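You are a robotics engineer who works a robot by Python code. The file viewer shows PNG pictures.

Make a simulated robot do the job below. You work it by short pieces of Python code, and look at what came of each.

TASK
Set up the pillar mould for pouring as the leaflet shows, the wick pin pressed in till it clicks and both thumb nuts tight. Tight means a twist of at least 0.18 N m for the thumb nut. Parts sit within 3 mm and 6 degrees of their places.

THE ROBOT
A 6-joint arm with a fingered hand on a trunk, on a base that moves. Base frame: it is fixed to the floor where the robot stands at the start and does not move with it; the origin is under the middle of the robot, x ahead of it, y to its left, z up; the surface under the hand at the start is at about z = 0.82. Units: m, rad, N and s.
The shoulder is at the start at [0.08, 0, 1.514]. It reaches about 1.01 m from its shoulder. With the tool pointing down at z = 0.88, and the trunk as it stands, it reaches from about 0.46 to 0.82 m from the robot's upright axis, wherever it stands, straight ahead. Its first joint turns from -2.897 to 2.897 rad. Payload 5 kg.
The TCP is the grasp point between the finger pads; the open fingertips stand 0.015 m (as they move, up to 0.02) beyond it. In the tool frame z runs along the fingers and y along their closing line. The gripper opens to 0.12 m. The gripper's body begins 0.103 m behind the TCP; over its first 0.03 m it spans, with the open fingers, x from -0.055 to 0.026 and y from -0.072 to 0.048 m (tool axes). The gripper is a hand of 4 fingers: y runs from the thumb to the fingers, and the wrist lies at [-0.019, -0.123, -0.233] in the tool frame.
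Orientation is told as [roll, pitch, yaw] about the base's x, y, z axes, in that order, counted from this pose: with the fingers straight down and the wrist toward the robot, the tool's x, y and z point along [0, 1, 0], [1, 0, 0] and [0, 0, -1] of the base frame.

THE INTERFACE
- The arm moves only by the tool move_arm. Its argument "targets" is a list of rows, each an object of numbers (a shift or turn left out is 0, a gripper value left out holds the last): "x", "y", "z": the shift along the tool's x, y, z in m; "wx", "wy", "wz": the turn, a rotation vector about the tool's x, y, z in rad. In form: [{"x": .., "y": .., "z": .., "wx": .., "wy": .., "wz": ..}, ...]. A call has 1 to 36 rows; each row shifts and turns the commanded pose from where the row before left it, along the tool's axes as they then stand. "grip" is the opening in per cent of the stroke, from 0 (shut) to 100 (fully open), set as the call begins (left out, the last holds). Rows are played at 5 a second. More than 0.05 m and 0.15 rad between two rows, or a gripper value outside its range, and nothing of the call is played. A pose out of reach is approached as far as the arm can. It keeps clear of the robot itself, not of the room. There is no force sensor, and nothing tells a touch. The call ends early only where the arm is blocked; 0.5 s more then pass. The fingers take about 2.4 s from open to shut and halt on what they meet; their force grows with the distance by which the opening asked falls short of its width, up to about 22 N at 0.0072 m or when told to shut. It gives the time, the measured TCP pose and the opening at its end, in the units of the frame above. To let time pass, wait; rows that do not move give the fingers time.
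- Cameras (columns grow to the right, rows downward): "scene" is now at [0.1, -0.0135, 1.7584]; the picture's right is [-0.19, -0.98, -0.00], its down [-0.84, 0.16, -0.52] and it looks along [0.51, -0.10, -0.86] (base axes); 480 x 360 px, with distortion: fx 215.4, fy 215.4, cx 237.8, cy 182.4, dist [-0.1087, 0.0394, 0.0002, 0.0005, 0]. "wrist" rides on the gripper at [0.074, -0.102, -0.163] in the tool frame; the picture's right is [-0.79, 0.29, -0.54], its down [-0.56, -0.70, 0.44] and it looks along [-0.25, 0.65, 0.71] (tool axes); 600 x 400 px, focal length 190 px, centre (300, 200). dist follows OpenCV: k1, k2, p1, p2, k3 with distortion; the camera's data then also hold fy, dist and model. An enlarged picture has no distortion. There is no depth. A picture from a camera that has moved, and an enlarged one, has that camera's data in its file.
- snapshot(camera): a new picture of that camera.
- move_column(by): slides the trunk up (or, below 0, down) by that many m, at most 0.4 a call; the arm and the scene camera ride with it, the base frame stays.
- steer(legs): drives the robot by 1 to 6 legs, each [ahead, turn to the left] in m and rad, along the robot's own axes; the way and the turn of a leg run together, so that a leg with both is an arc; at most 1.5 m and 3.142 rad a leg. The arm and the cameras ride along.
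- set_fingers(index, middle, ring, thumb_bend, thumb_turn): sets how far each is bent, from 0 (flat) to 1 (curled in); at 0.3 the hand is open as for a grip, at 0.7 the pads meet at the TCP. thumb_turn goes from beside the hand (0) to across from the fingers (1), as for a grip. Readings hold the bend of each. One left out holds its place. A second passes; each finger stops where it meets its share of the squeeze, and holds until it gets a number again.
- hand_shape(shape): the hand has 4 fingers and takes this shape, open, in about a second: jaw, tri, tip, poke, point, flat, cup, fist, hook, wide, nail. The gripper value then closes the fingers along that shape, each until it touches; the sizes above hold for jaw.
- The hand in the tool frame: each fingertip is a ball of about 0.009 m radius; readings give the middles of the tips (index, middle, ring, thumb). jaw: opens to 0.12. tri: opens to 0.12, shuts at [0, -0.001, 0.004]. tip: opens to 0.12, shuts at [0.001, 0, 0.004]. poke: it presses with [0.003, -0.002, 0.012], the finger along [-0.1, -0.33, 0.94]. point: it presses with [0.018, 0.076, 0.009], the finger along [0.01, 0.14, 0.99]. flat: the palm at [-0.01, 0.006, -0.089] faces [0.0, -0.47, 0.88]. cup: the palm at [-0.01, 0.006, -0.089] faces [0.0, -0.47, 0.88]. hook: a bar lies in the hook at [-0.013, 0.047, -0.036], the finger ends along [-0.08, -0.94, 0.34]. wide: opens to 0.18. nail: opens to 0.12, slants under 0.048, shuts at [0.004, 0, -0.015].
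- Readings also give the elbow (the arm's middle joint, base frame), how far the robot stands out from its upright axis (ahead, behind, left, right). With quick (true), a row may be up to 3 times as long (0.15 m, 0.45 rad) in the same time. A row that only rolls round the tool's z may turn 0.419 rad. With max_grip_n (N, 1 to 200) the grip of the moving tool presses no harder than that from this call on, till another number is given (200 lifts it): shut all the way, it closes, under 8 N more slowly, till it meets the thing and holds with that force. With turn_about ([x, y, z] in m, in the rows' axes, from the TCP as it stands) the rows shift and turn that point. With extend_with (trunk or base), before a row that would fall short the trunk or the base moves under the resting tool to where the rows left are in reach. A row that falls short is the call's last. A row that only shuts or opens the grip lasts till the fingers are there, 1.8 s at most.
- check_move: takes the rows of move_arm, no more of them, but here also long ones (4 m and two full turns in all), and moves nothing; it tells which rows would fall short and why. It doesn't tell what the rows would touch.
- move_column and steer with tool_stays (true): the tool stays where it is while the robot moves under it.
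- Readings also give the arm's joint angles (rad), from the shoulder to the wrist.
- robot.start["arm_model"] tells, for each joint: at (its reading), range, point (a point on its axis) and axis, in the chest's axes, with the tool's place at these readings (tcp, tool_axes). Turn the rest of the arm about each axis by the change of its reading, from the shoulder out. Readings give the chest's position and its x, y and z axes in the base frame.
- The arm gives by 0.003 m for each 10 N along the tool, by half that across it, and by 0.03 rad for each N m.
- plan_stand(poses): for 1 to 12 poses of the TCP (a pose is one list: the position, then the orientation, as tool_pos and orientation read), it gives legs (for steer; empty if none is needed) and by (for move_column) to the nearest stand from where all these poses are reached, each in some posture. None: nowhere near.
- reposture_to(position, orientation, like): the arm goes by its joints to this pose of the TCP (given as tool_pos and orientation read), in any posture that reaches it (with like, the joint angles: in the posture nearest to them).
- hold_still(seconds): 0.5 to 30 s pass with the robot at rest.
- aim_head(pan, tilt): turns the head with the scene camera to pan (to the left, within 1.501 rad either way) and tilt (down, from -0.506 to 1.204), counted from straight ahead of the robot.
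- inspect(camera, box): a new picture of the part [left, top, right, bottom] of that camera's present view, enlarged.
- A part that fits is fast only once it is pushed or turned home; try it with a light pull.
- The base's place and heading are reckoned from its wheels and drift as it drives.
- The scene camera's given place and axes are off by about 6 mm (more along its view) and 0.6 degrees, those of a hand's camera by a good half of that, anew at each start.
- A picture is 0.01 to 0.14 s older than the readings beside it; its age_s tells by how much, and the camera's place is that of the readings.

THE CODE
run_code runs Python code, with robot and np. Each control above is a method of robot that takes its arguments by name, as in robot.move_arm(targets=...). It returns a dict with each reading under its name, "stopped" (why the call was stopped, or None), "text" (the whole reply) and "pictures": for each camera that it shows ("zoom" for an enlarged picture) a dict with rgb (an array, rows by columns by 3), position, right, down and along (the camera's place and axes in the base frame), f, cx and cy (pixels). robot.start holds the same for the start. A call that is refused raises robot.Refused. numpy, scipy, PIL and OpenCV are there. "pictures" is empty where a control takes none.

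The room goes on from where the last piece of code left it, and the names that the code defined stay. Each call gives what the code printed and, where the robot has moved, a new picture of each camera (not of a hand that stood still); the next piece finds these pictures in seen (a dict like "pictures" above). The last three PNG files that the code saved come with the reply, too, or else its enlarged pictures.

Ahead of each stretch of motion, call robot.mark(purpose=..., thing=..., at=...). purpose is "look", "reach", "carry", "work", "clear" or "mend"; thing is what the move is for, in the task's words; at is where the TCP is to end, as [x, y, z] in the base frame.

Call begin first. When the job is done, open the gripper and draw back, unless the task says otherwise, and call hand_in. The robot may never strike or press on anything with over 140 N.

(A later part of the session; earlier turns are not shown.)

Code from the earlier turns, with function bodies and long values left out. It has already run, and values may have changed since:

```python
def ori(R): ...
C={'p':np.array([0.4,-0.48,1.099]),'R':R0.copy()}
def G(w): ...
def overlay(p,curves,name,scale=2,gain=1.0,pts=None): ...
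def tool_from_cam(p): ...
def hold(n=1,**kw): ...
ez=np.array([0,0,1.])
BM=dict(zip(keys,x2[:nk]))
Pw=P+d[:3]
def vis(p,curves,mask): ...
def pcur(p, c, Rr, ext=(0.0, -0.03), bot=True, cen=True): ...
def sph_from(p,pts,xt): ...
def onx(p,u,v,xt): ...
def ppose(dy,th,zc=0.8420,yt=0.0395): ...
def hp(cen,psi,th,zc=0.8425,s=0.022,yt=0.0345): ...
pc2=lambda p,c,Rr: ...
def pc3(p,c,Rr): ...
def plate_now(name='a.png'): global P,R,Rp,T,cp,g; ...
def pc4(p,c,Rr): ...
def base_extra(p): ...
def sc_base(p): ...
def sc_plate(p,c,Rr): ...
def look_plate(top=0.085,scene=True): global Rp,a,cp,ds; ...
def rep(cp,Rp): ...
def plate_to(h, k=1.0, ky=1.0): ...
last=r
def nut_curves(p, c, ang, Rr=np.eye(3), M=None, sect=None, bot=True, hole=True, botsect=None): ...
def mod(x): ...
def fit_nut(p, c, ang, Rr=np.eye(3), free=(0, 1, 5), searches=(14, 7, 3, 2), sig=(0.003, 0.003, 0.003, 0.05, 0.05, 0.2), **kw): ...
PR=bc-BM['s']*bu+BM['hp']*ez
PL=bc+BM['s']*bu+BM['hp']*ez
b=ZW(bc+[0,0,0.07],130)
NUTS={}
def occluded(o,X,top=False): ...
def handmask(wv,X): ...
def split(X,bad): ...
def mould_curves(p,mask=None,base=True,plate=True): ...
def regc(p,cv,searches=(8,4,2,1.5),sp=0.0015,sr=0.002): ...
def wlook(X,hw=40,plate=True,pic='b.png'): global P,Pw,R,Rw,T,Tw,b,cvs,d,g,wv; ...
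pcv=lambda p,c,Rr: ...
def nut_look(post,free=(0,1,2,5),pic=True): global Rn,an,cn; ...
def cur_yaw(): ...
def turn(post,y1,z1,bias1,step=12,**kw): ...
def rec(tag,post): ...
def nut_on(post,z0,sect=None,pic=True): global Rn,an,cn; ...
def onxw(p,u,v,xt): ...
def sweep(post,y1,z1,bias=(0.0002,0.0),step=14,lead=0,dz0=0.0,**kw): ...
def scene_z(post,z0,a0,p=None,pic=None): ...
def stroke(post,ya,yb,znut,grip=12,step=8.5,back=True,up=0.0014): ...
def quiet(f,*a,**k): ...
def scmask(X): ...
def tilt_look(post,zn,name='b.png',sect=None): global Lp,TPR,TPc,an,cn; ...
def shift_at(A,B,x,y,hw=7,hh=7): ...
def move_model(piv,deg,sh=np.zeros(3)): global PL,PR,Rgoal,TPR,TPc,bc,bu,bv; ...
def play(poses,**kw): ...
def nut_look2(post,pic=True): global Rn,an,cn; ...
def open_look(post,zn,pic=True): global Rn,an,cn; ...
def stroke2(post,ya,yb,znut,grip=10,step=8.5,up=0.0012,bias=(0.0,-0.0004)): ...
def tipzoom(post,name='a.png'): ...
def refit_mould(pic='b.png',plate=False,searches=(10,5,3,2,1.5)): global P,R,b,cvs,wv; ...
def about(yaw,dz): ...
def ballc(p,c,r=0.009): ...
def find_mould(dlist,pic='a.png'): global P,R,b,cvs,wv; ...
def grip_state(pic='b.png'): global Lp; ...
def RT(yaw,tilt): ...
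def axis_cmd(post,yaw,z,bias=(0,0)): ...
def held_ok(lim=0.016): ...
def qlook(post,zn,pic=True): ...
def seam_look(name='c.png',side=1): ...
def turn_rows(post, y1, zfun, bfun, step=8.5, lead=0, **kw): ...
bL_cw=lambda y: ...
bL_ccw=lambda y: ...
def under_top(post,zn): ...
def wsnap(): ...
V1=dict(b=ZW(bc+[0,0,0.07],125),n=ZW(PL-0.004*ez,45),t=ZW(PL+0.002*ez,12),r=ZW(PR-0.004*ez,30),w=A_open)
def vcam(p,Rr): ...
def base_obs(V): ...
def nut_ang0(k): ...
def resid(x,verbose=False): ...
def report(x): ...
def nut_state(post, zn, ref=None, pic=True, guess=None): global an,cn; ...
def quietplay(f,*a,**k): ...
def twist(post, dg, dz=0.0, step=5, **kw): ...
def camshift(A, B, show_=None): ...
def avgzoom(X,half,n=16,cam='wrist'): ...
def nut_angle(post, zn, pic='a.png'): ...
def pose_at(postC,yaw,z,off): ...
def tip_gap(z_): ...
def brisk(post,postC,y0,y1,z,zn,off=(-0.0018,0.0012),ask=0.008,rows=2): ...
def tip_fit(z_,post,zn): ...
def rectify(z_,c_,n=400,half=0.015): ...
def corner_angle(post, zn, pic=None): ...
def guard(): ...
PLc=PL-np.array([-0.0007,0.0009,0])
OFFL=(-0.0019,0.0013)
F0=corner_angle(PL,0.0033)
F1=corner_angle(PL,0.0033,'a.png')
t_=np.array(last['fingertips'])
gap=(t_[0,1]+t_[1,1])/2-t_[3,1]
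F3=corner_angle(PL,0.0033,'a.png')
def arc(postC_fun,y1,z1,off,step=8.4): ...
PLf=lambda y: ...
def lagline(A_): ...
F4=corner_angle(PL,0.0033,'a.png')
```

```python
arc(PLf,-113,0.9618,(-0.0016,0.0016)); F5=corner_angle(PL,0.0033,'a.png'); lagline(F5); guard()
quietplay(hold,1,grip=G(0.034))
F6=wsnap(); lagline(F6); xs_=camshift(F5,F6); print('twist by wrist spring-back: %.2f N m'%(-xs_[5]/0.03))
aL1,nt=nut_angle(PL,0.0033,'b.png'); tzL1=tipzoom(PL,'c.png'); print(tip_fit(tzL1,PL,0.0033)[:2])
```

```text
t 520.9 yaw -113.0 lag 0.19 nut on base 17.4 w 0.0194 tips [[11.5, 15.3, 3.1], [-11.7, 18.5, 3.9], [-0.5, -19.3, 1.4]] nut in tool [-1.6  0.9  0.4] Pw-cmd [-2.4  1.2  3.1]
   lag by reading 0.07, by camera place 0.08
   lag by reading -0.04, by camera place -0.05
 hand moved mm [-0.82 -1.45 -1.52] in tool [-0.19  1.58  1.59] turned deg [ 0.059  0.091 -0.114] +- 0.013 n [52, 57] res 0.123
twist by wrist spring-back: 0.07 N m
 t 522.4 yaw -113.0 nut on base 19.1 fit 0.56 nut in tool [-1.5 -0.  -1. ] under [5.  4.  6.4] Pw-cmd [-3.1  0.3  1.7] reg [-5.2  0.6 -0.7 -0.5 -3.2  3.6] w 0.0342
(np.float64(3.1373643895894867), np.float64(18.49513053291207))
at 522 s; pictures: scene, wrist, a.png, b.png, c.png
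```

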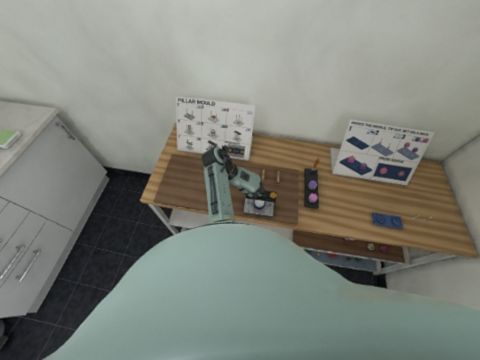

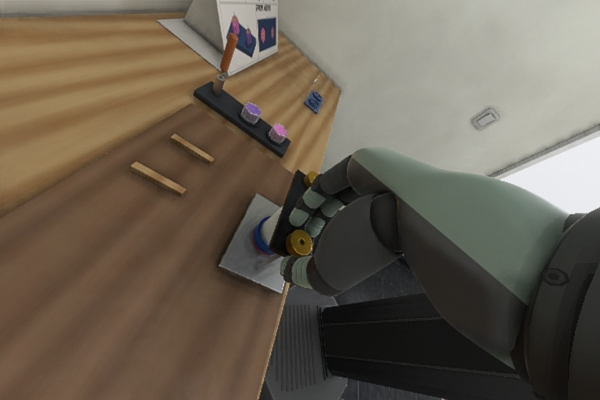

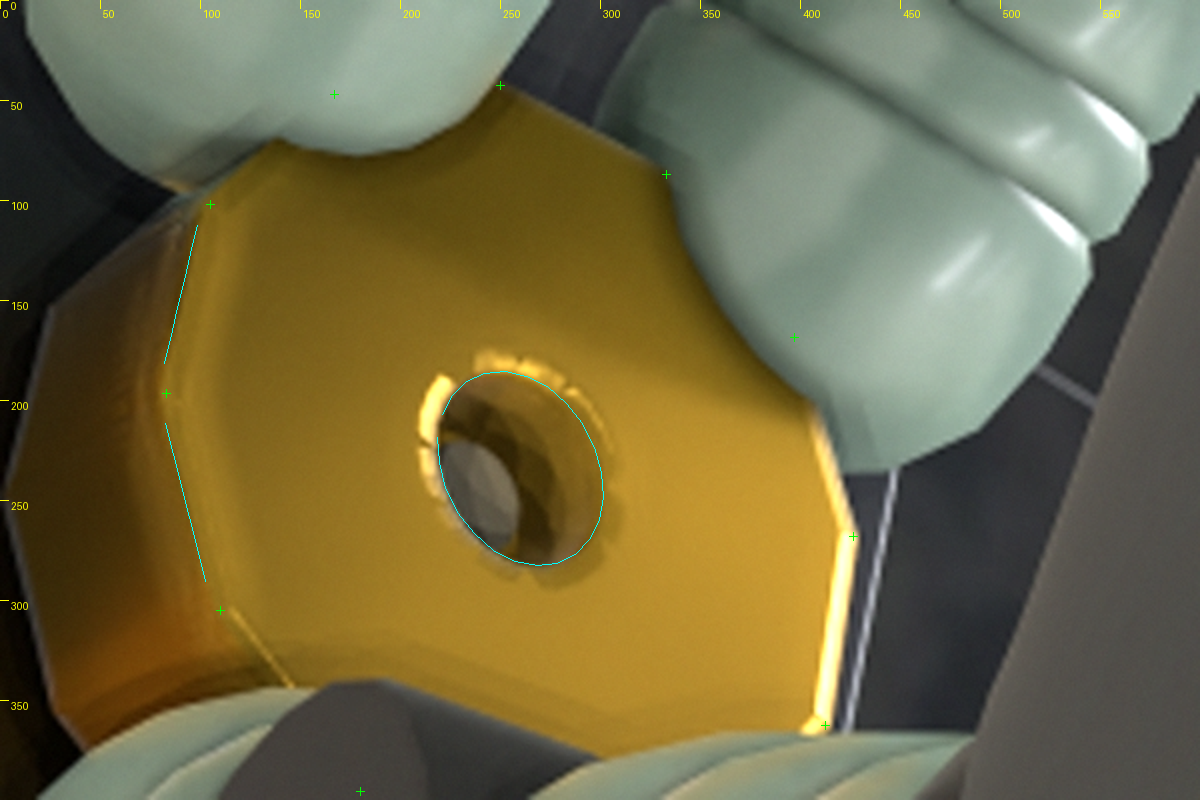

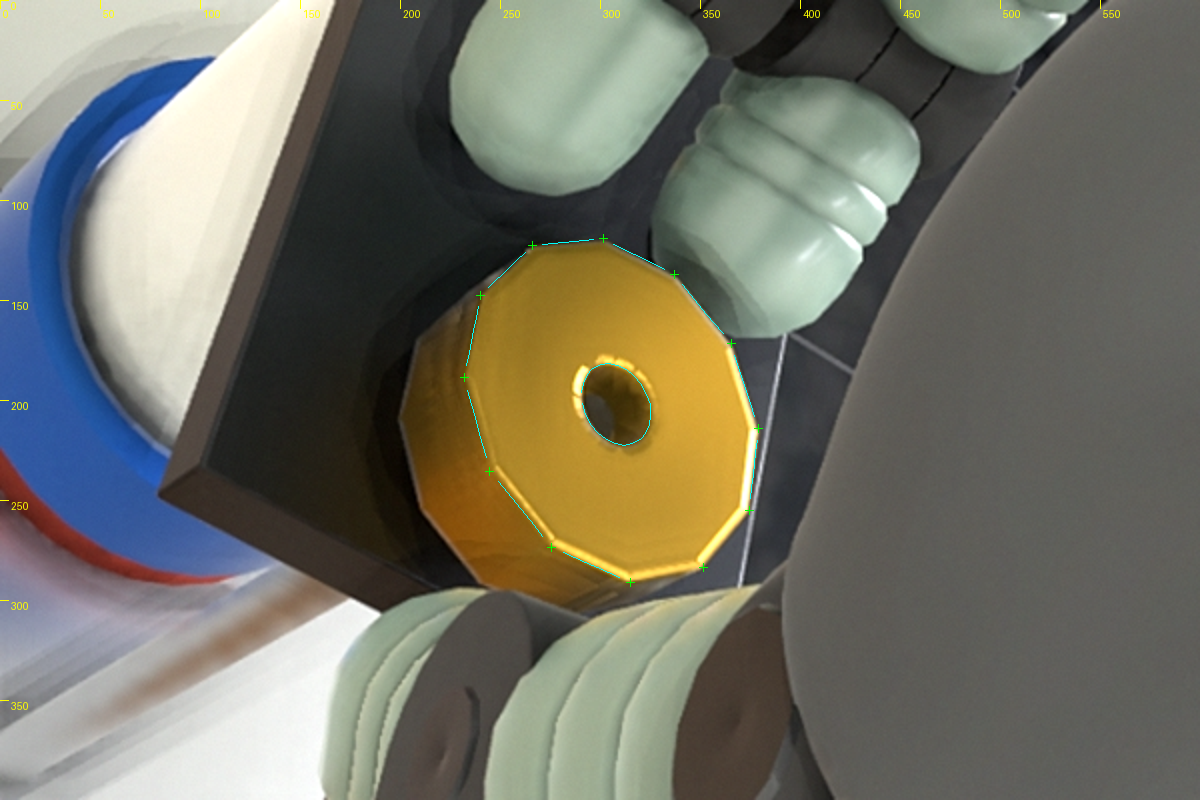

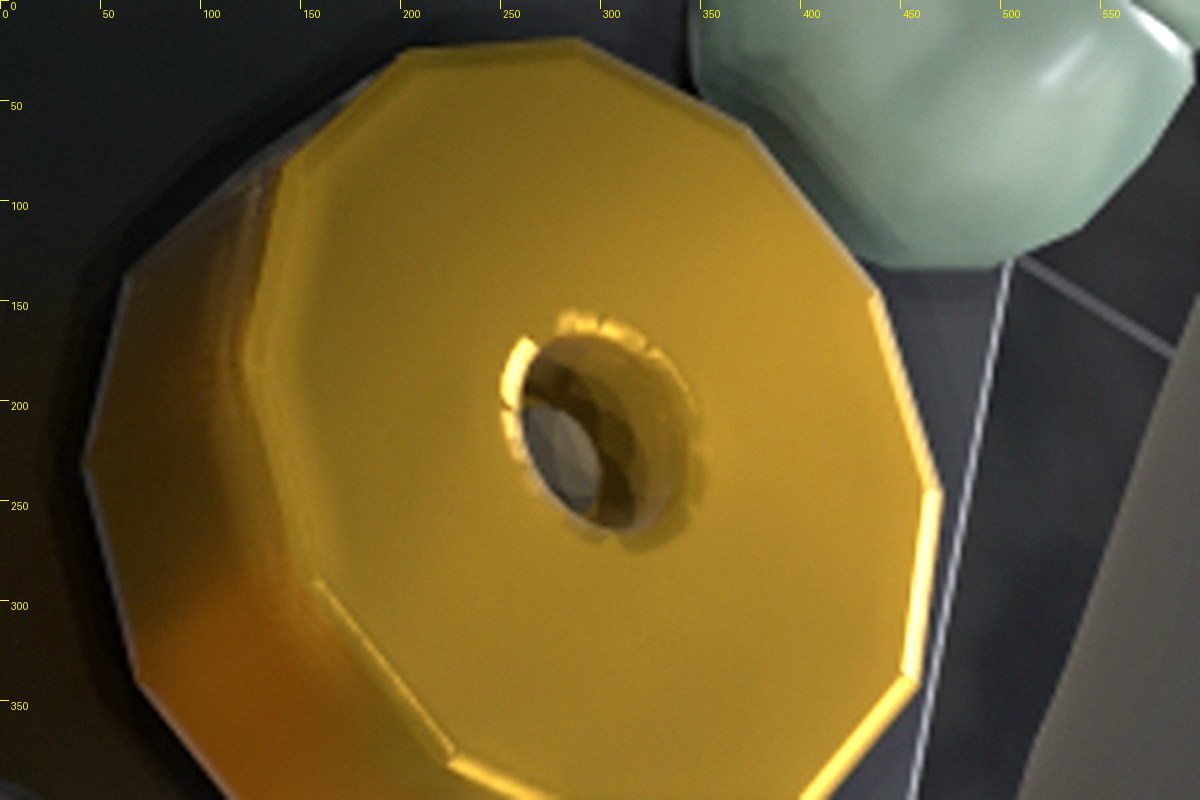

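```python
print('earlier, same view',tip_fit(dict(V1['t']),PL,0.0033)[:2],'now',tip_fit(tzL1,PL,0.0033)[:2])
PLf=lambda y:PL-np.array([np.interp(y,[-114,-62,-17,28,86],[-0.0024,-0.0012,-0.0005,-0.0008,0.0]),np.interp(y,[-114,-17,28,86],[0.0009,0.0007,0.0009,0.0006]),0])
y0=cur_yaw(); n=24; w_=np.ones(n); w_[0]=w_[-1]=0.5; u_=np.cumsum(w_)/w_.sum()
quietplay(play,[pose_at(PLf(y_),y_,np.interp(y_,[-113,-85,40,80],[0.9618,0.9643,0.9643,0.9636]),(-0.0012,0.0013)) for y_ in y0+(80.5-y0)*u_])
aL2,nt=nut_angle(PL,0.0033,'a.png'); print('in hand',(aL2+np.degrees(BM['yaw'])-np.degrees(ori(Rw))[2])%30-15)
G0=corner_angle(PL,0.0033); lagline(G0); tzL2=tipzoom(PL,'b.png'); print(tip_fit(tzL2,PL,0.0033)[:2]); tzR4=tipzoom(PR,'c.png')
```

```text
earlier, same view (np.float64(4.829073152107366), np.float64(26.913937016533858)) now (np.float64(3.1373643895894867), np.float64(18.49513053291207))
 t 527.6 yaw 80.5 nut on base 18.5 fit 0.72 nut in tool [-2.2  1.5  1.2] under [3.4 2.3 3.9] Pw-cmd [-1.5  1.6  2.1] reg [-0.9  1.5  0.3 -6.2  0.1  3.6] w 0.0327
in hand -5.975352062609687
 t 527.6 yaw 80.5 lag 0.24 nut on base 29.1 w 0.0327 tips [[11.0, 26.2, 5.5], [-12.7, 25.7, 4.4], [0.2, -27.1, 4.1]] nut in tool [-2.3  1.6  1.4] Pw-cmd [-1.5  1.7  2.3]
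   lag by reading 0.29, by camera place 0.06
(np.float64(2.6233954892536016), np.float64(18.43727160970552))
at 534 s; pictures: scene, wrist, a.png, b.png, c.png
```

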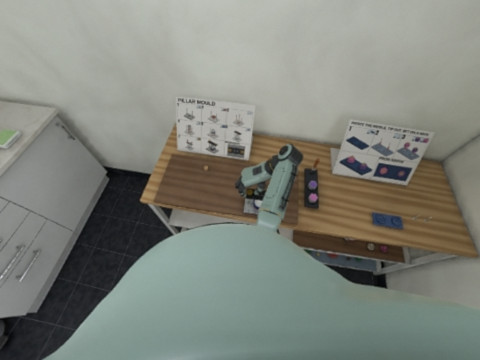

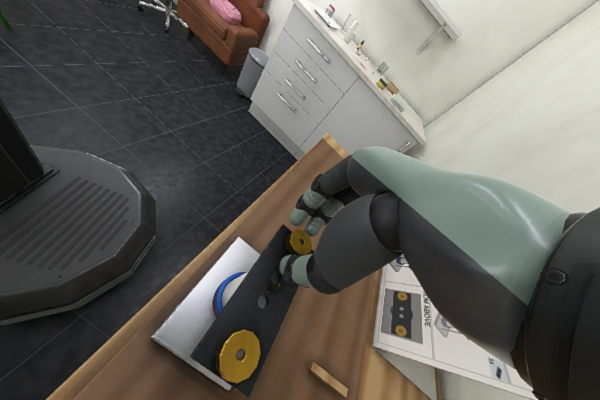

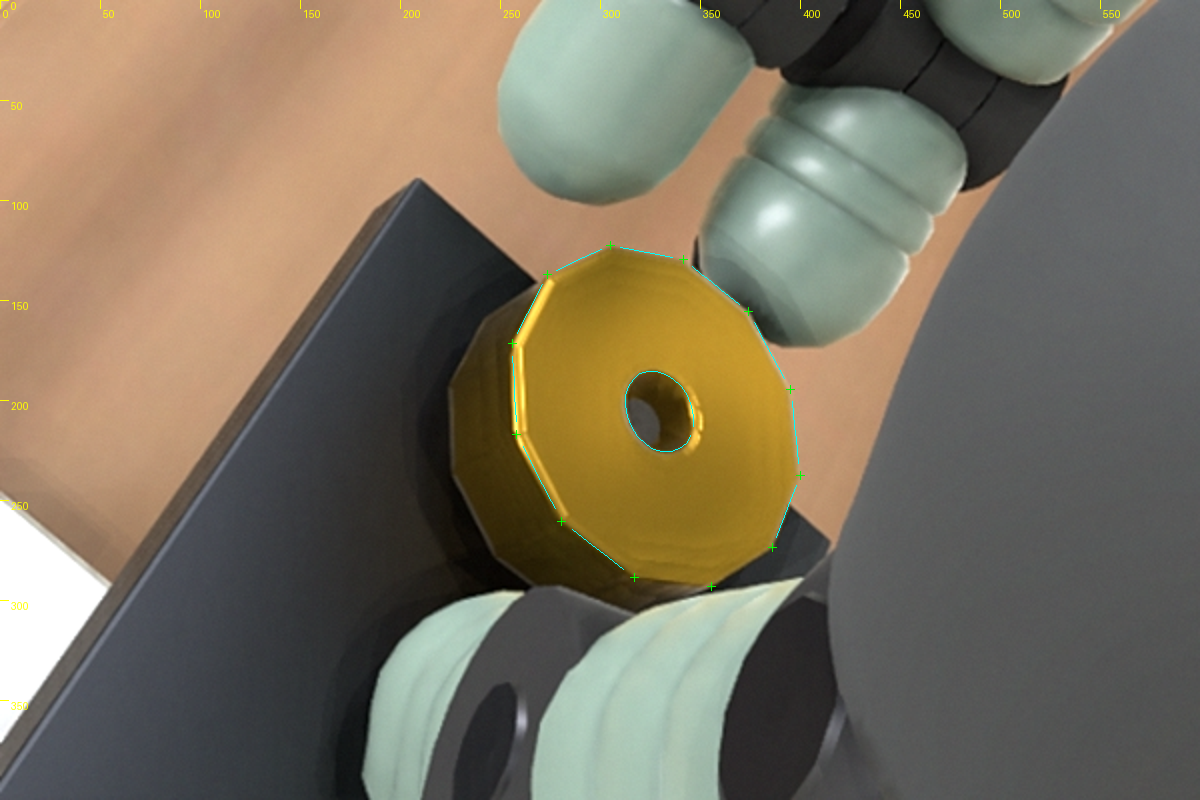

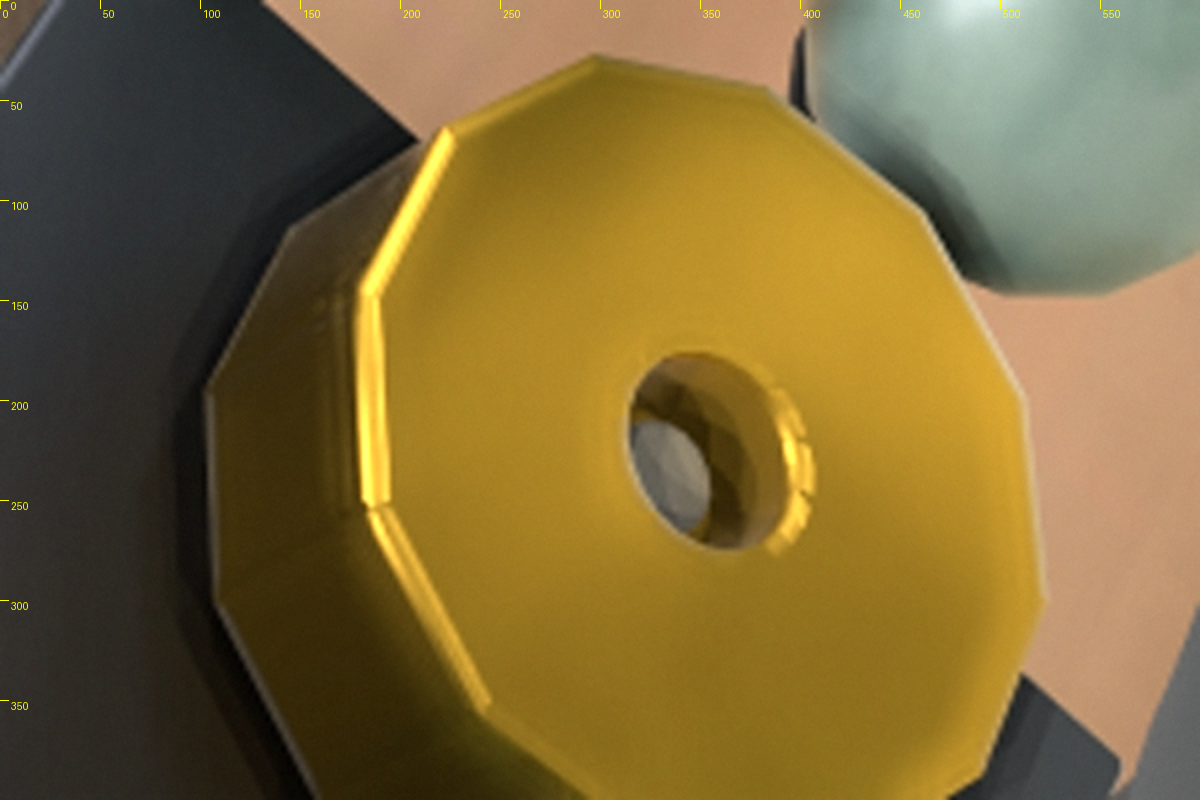

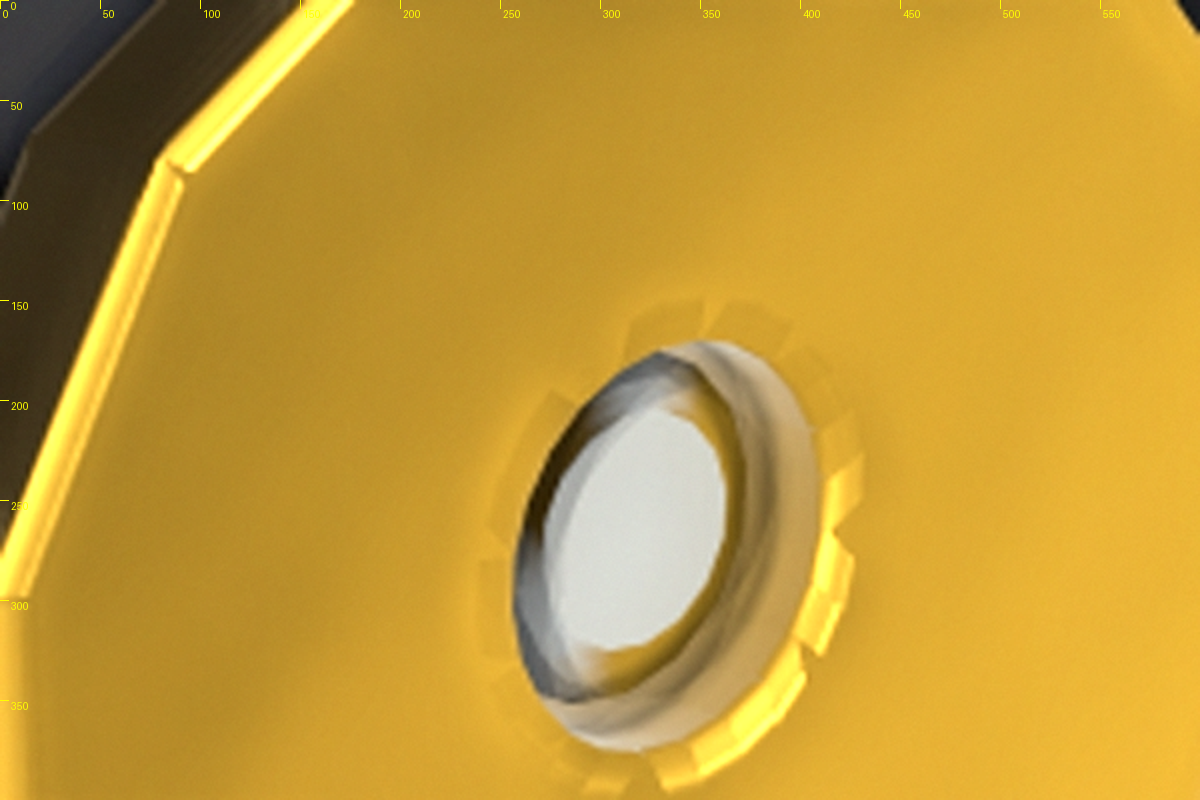

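```python
NUTS['L']=PL+0.0029*ez
def gapnow():
    t_=np.array(last['fingertips']); return (t_[0,1]+t_[1,1])/2-t_[3,1]
quietplay(play,[pose_at(PLf(80.5),80.5,0.9629,(-0.0008,0.0013))]+[pose_at(PLf(80.5),80.5,0.9629,(-0.0008,0.0013))]*0)
quietplay(hold,1,grip=G(0.008),max_grip_n=200); G1=corner_angle(PL,0.0029,'a.png'); lagline(G1); guard(); print('gap',gapnow())
if gapnow()>0.034:
    arc(PLf,2,0.9630,(-0.0014,0.0013)); G2=corner_angle(PL,0.0027,'b.png'); lagline(G2); guard(); print('gap',gapnow())
```

```text
t 538.9 yaw 80.5 lag 0.20 nut on base 19.6 w 0.0102 tips [[11.8, 13.5, 4.1], [-11.8, 16.5, 4.0], [-0.9, -14.6, 2.9]] nut in tool [-1.8  2.2  1.4] Pw-cmd [-1.3  1.   2.5]
   lag by reading 0.06, by camera place 0.04
gap 0.0296
at 539 s; pictures: scene, wrist, a.png
```

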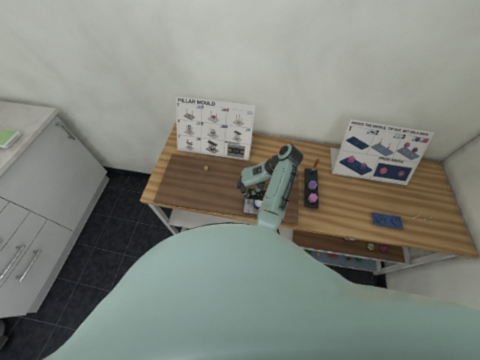

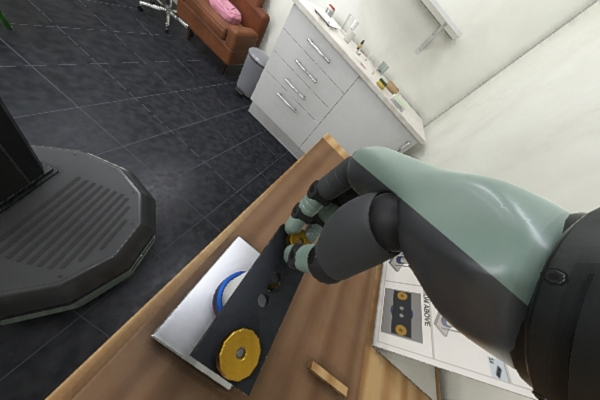

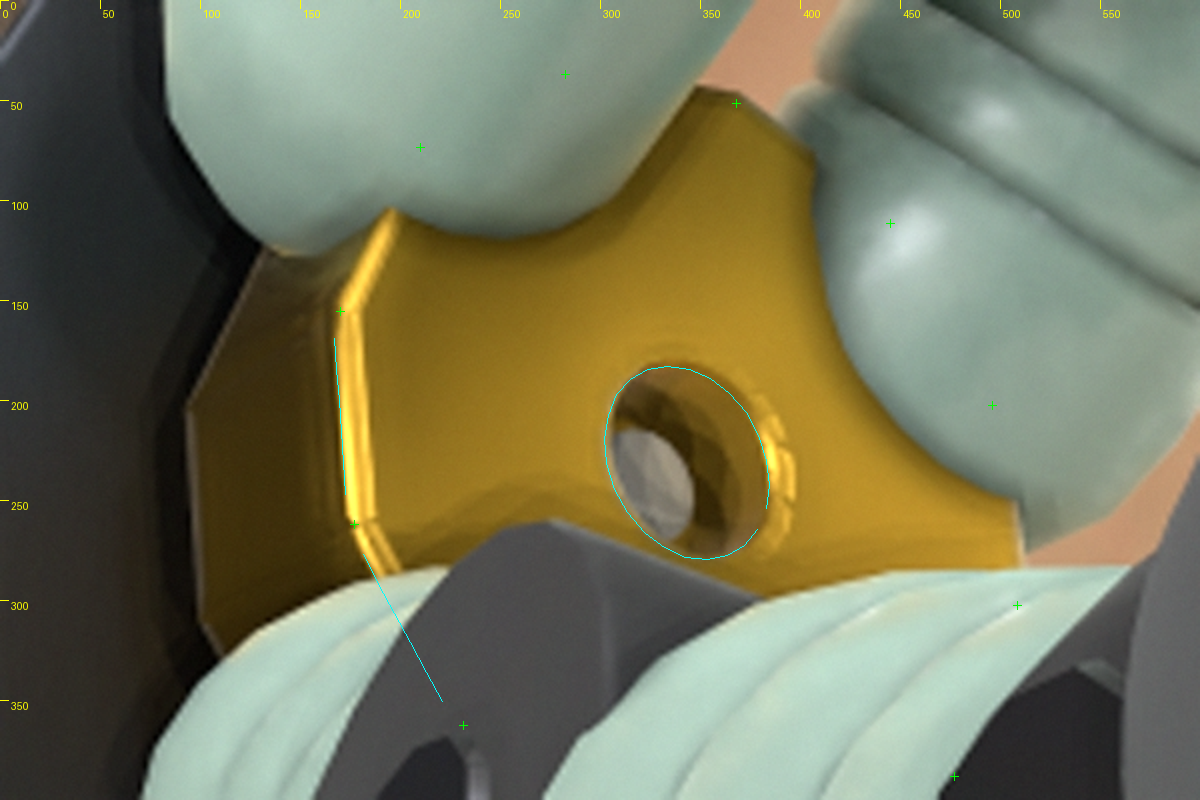

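```python
y0=cur_yaw(); n=8; w_=np.ones(n); w_[0]=w_[-1]=0.5; u_=np.cumsum(w_)/w_.sum()
quietplay(play,[(C['p'].copy(),C['R'].copy())]+[pose_at(PLf(y_),y_,np.interp(y_,[19,32,80],[0.9620,0.9634,0.9636]),(-0.0014,0.0013)) for y_ in y0+(19.0-y0)*u_],grip=G(0.036))
aL3,nt=nut_angle(PL,0.0029,'a.png'); print('in hand',(aL3+np.degrees(BM['yaw'])-np.degrees(ori(Rw))[2])%30-15)
G0=corner_angle(PL,0.0029); lagline(G0); tzL3=tipzoom(PL,'b.png'); overlay(b,cvs,'c.png',gain=1.4)
```

```text
t 542.1 yaw 19.0 nut on base 20.8 fit 0.59 nut in tool [-0.1  1.3  0.1] under [4.1 3.5 5. ] Pw-cmd [-0.4  0.1  2.1] reg [-0.7 -1.1  0.5 -5.4  1.8  7.5] w 0.0357
in hand -2.299585686631744
 t 542.1 yaw 19.0 lag 0.46 nut on base 18.2 w 0.0357 tips [[11.4, 27.1, 5.2], [-11.9, 27.4, 4.7], [0.0, -28.1, 3.8]] nut in tool [-0.1  1.3  0.1] Pw-cmd [-0.4  0.1  2.1]
   lag by reading 0.08, by camera place 0.02
at 542 s; pictures: scene, wrist, a.png, b.png, c.png
```

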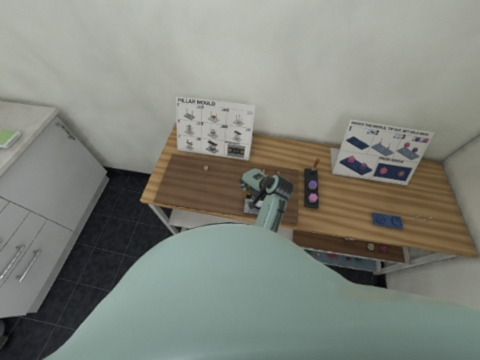

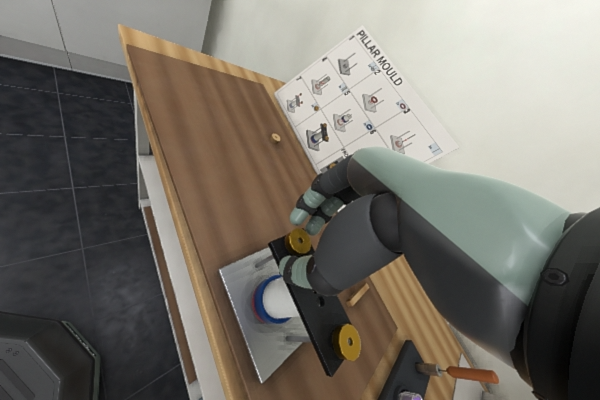

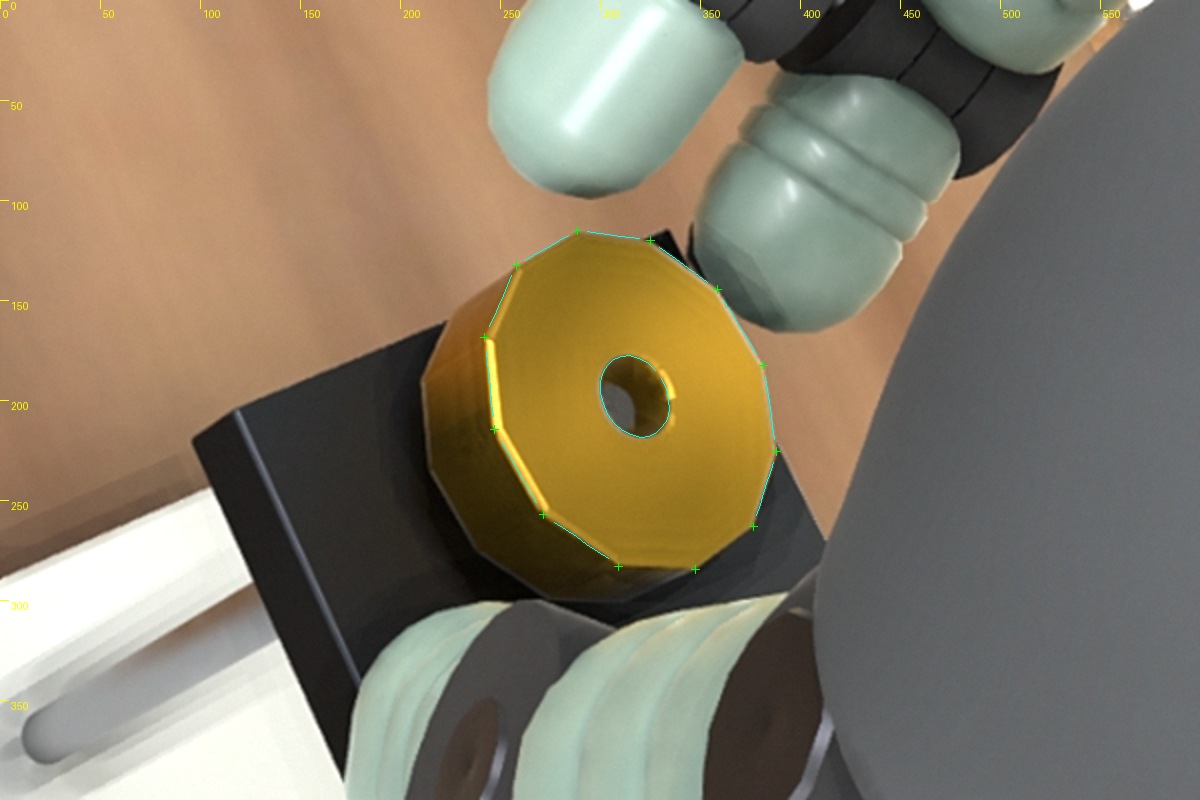

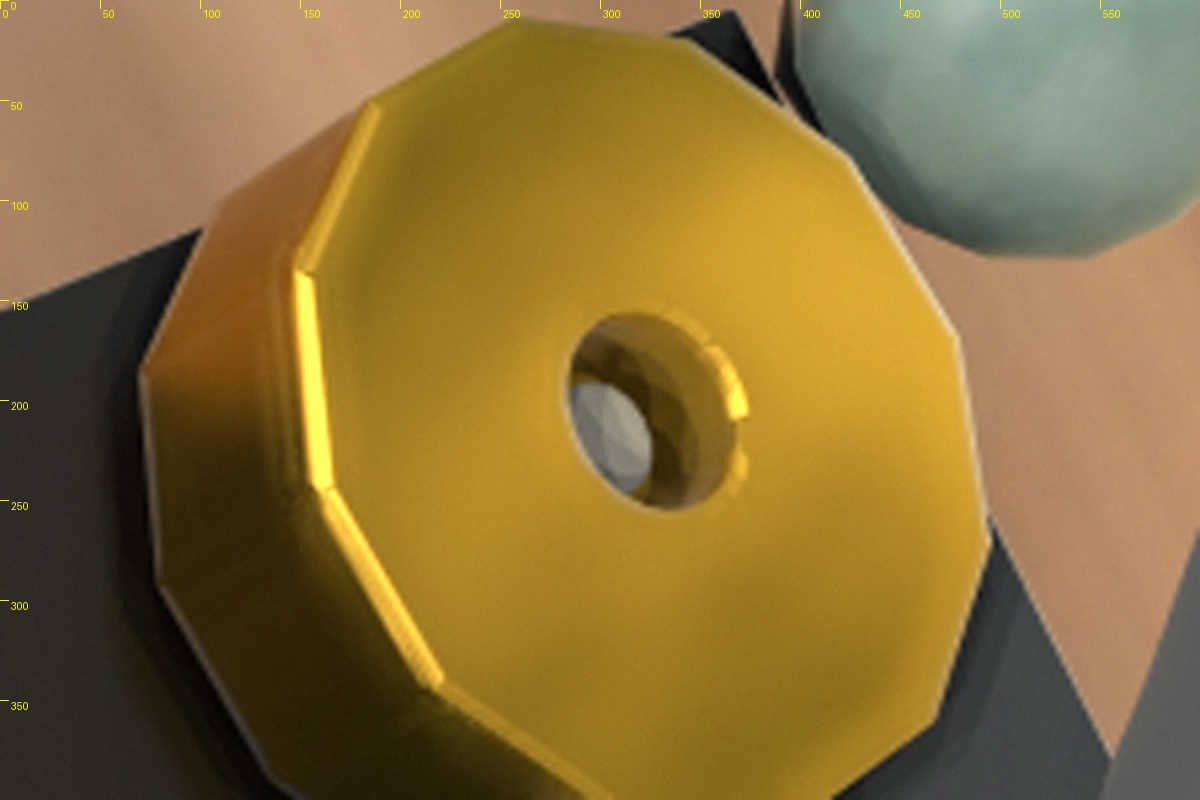

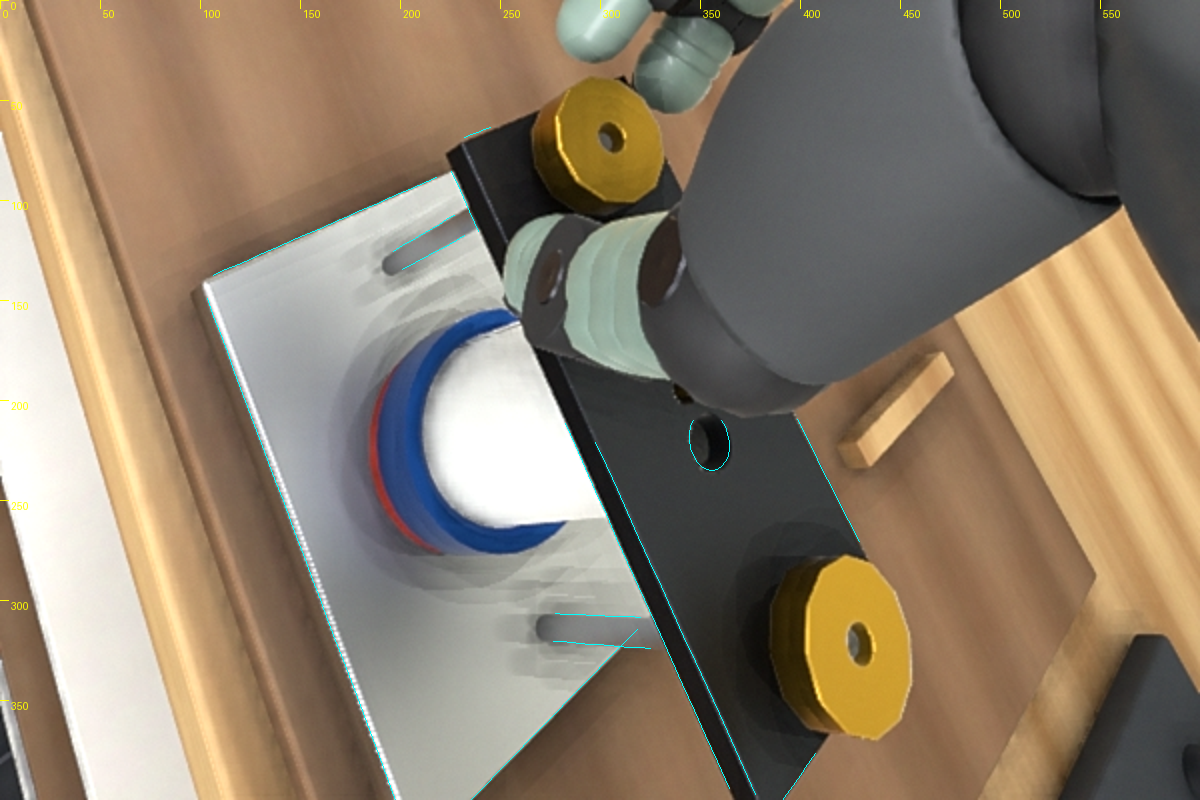

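```python
quietplay(hold,1,grip=G(0.008),max_grip_n=200); G1=corner_angle(PL,0.0029,'a.png'); lagline(G1); guard(); print('gap',gapnow())
if gapnow()>0.034:
    arc(PLf,-50,0.9616,(-0.0018,0.0013)); G2=corner_angle(PL,0.0027,'b.png'); lagline(G2); guard(); print('gap',gapnow())
```

```text
t 543.4 yaw 19.0 lag 0.33 nut on base 18.8 w 0.0155 tips [[11.2, 15.8, 5.3], [-11.7, 16.4, 5.0], [-0.6, -16.9, 3.0]] nut in tool [-0.2  1.4  0.2] Pw-cmd [-0.4  0.3  2.3]
   lag by reading 0.08, by camera place -0.06
gap 0.033
at 543 s; pictures: scene, wrist, a.png
```

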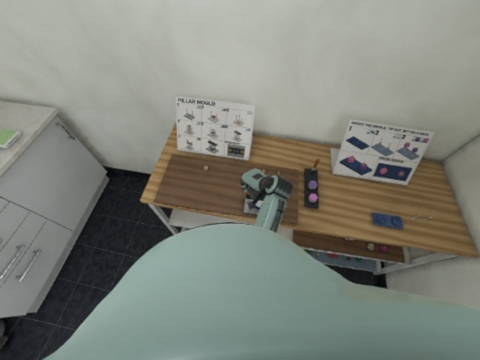

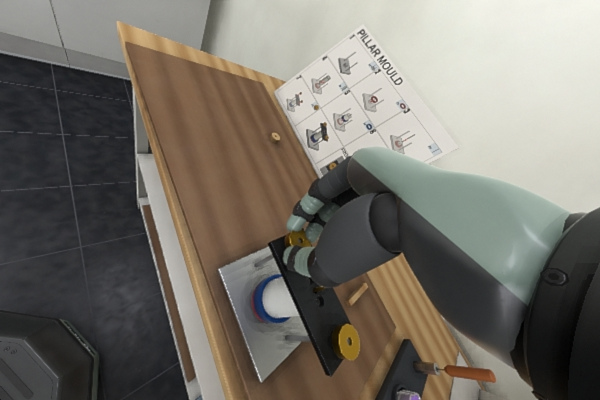

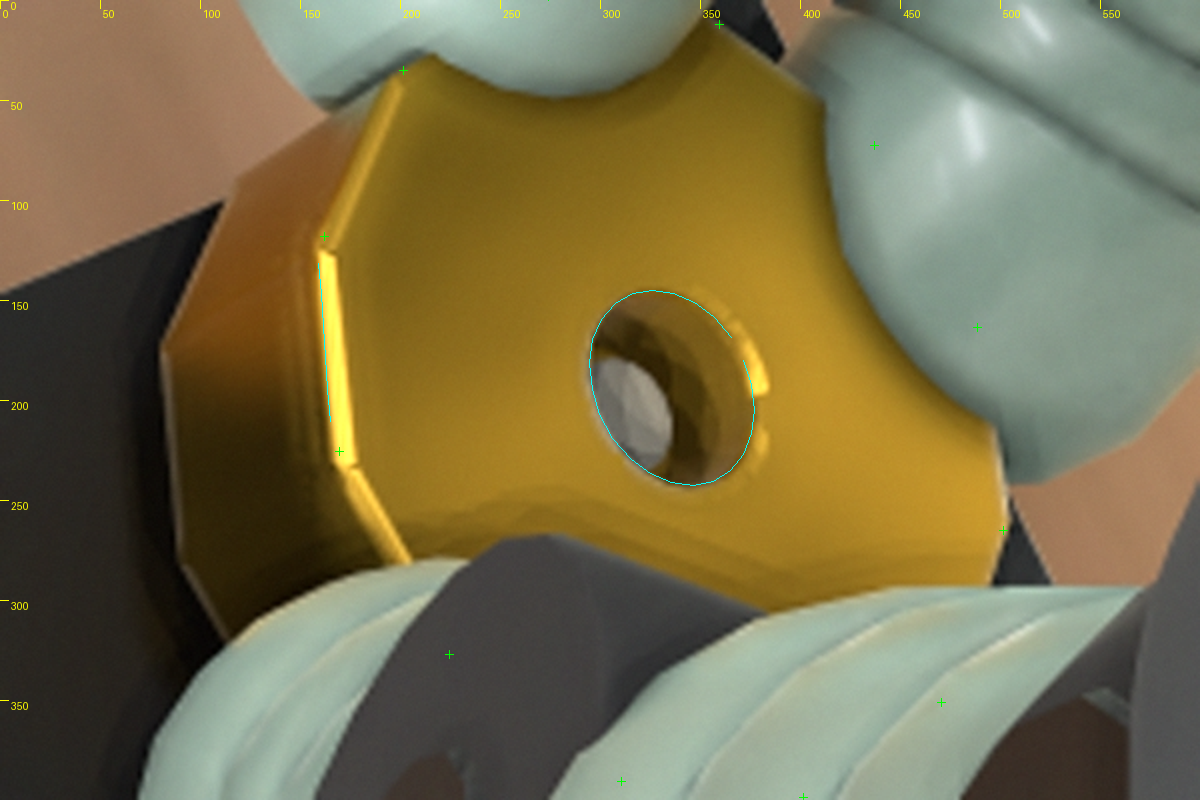

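```python
quietplay(play,[(C['p'].copy(),C['R'].copy()),pose_at(PLf(20),20,0.9645,(-0.0022,0.0013))],grip=G(0.034))
G0=corner_angle(PL,0.0029); zt=((PL+0.0029*ez-Pw)@Rw)[2]; print('nut top in tool z',zt*1000)
if 0.0006<zt<0.0018:
    quietplay(hold,1,grip=G(0.008),max_grip_n=200); G1=corner_angle(PL,0.0029,'a.png'); camshift(G0,G1); guard(); print('gap',gapnow())
```

```text
t 545.2 yaw 20.0 lag 0.20 nut on base 18.7 w 0.0343 tips [[11.3, 26.1, 5.6], [-12.2, 26.6, 5.2], [0.1, -26.8, 2.5]] nut in tool [-0.2  1.5  2.3] Pw-cmd [-0.3 -0.3  1.9]
nut top in tool z 2.33102083720006
at 545 s; pictures: scene, wrist, 1699_zoom.png, 1701_zoom.png, 1703_zoom.png
```

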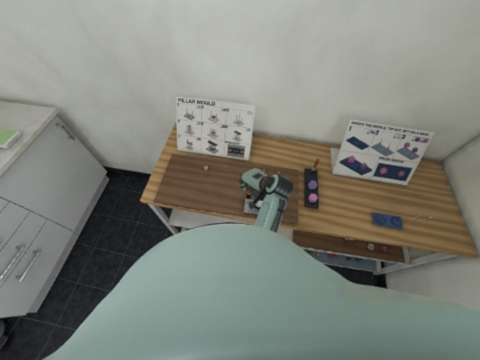

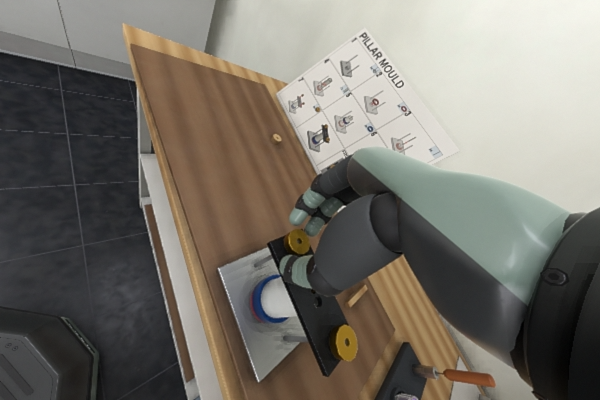

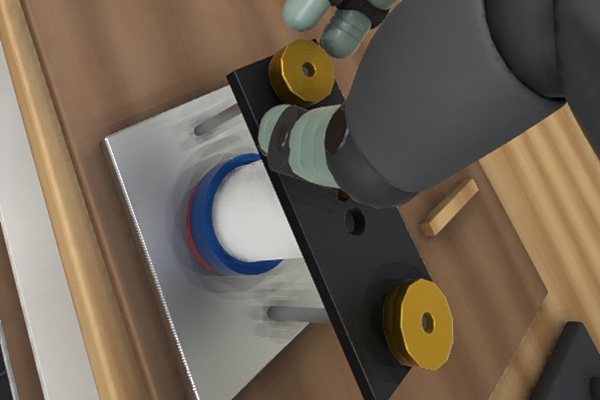

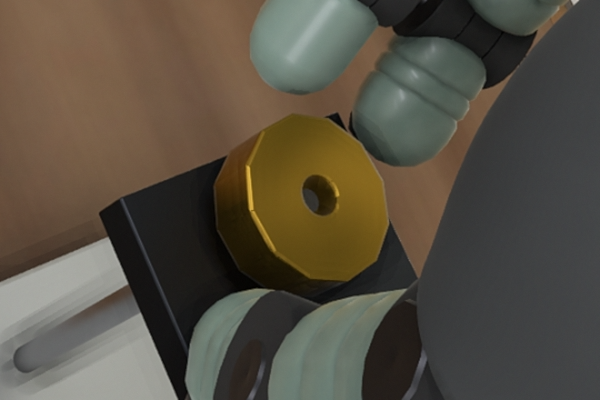

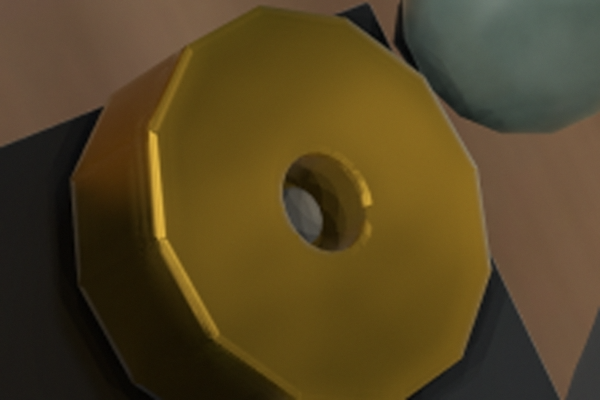

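```python
dxy=C['R']@np.array([0.0008,0,0]); quietplay(play,[(C['p']+[dxy[0],dxy[1],-0.0013],C['R'])])
G0=corner_angle(PL,0.0029); zt=((PL+0.0029*ez-Pw)@Rw)[2]; print('nut top in tool z',zt*1000)
if 0.0006<zt<0.0019:
    quietplay(hold,1,grip=G(0.008),max_grip_n=200); G1=corner_angle(PL,0.0029,'a.png'); camshift(G0,G1); guard(); print('gap',gapnow())
```

```text
t 545.6 yaw 20.0 lag 0.19 nut on base 18.6 w 0.0343 tips [[11.3, 26.1, 5.6], [-12.2, 26.6, 5.2], [0.1, -26.8, 2.5]] nut in tool [-1.6  2.   1. ] Pw-cmd [-0.9 -0.1  1.9]
nut top in tool z 1.0474402907664844
 t 546.9 yaw 20.0 lag 0.24 nut on base 19.3 w 0.0197 tips [[10.1, 16.6, 3.8], [-12.7, 19.1, 4.1], [0.0, -20.5, 3.5]] nut in tool [-1.7  1.   0.8] Pw-cmd [-0.1  0.3  1.6]
 hand moved mm [ 0.59  0.29 -0.28] in tool [0.07 0.64 0.31] turned deg [ 0.01  -0.055  0.072] +- 0.006 n [80, 9] res 0.069
gap 0.038349999999999995
at 547 s; pictures: scene, wrist, a.png
```

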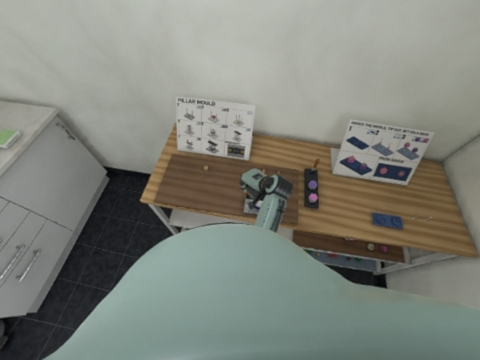

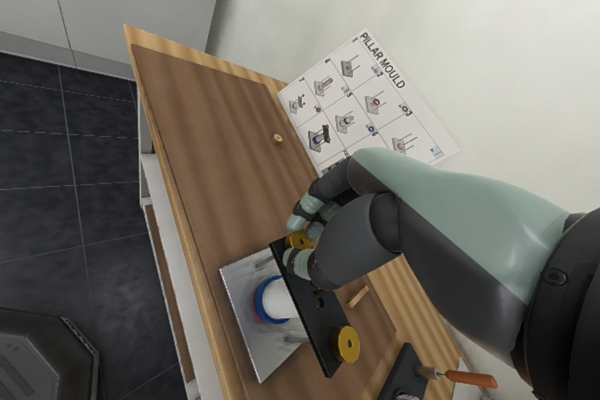

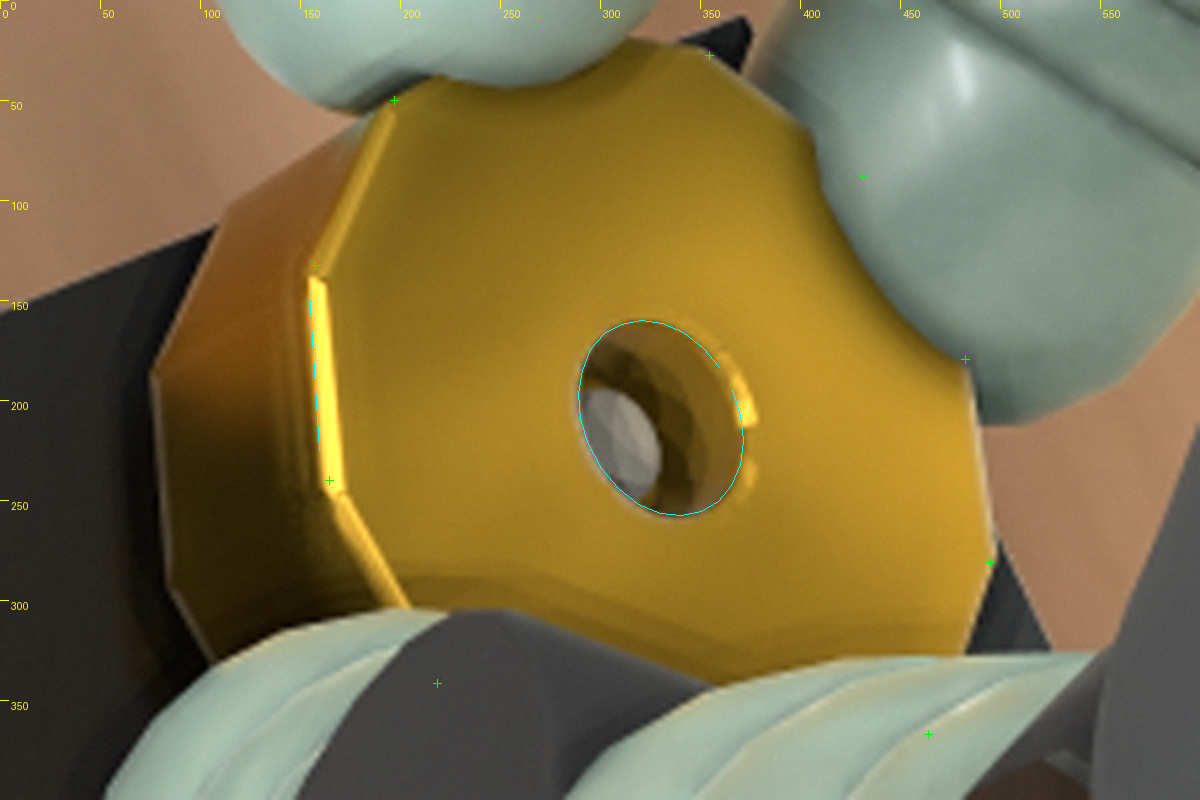

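```python
arc(PLf,-45,0.9627,(-0.0022,0.0013)); G2=corner_angle(PL,0.0027,'a.png'); lagline(G2); guard(); print('gap',gapnow())
```

```text
t 549.2 yaw -45.0 lag 0.73 nut on base 14.0 w 0.0179 tips [[10.9, 13.1, 4.2], [-11.7, 19.9, 5.2], [0.0, -20.5, 3.5]] nut in tool [-4.   0.2 -0.1] Pw-cmd [1.4 1.6 1.1]
   lag by reading 0.31, by camera place 0.29
gap 0.037000000000000005
at 549 s; pictures: scene, wrist, a.png
```

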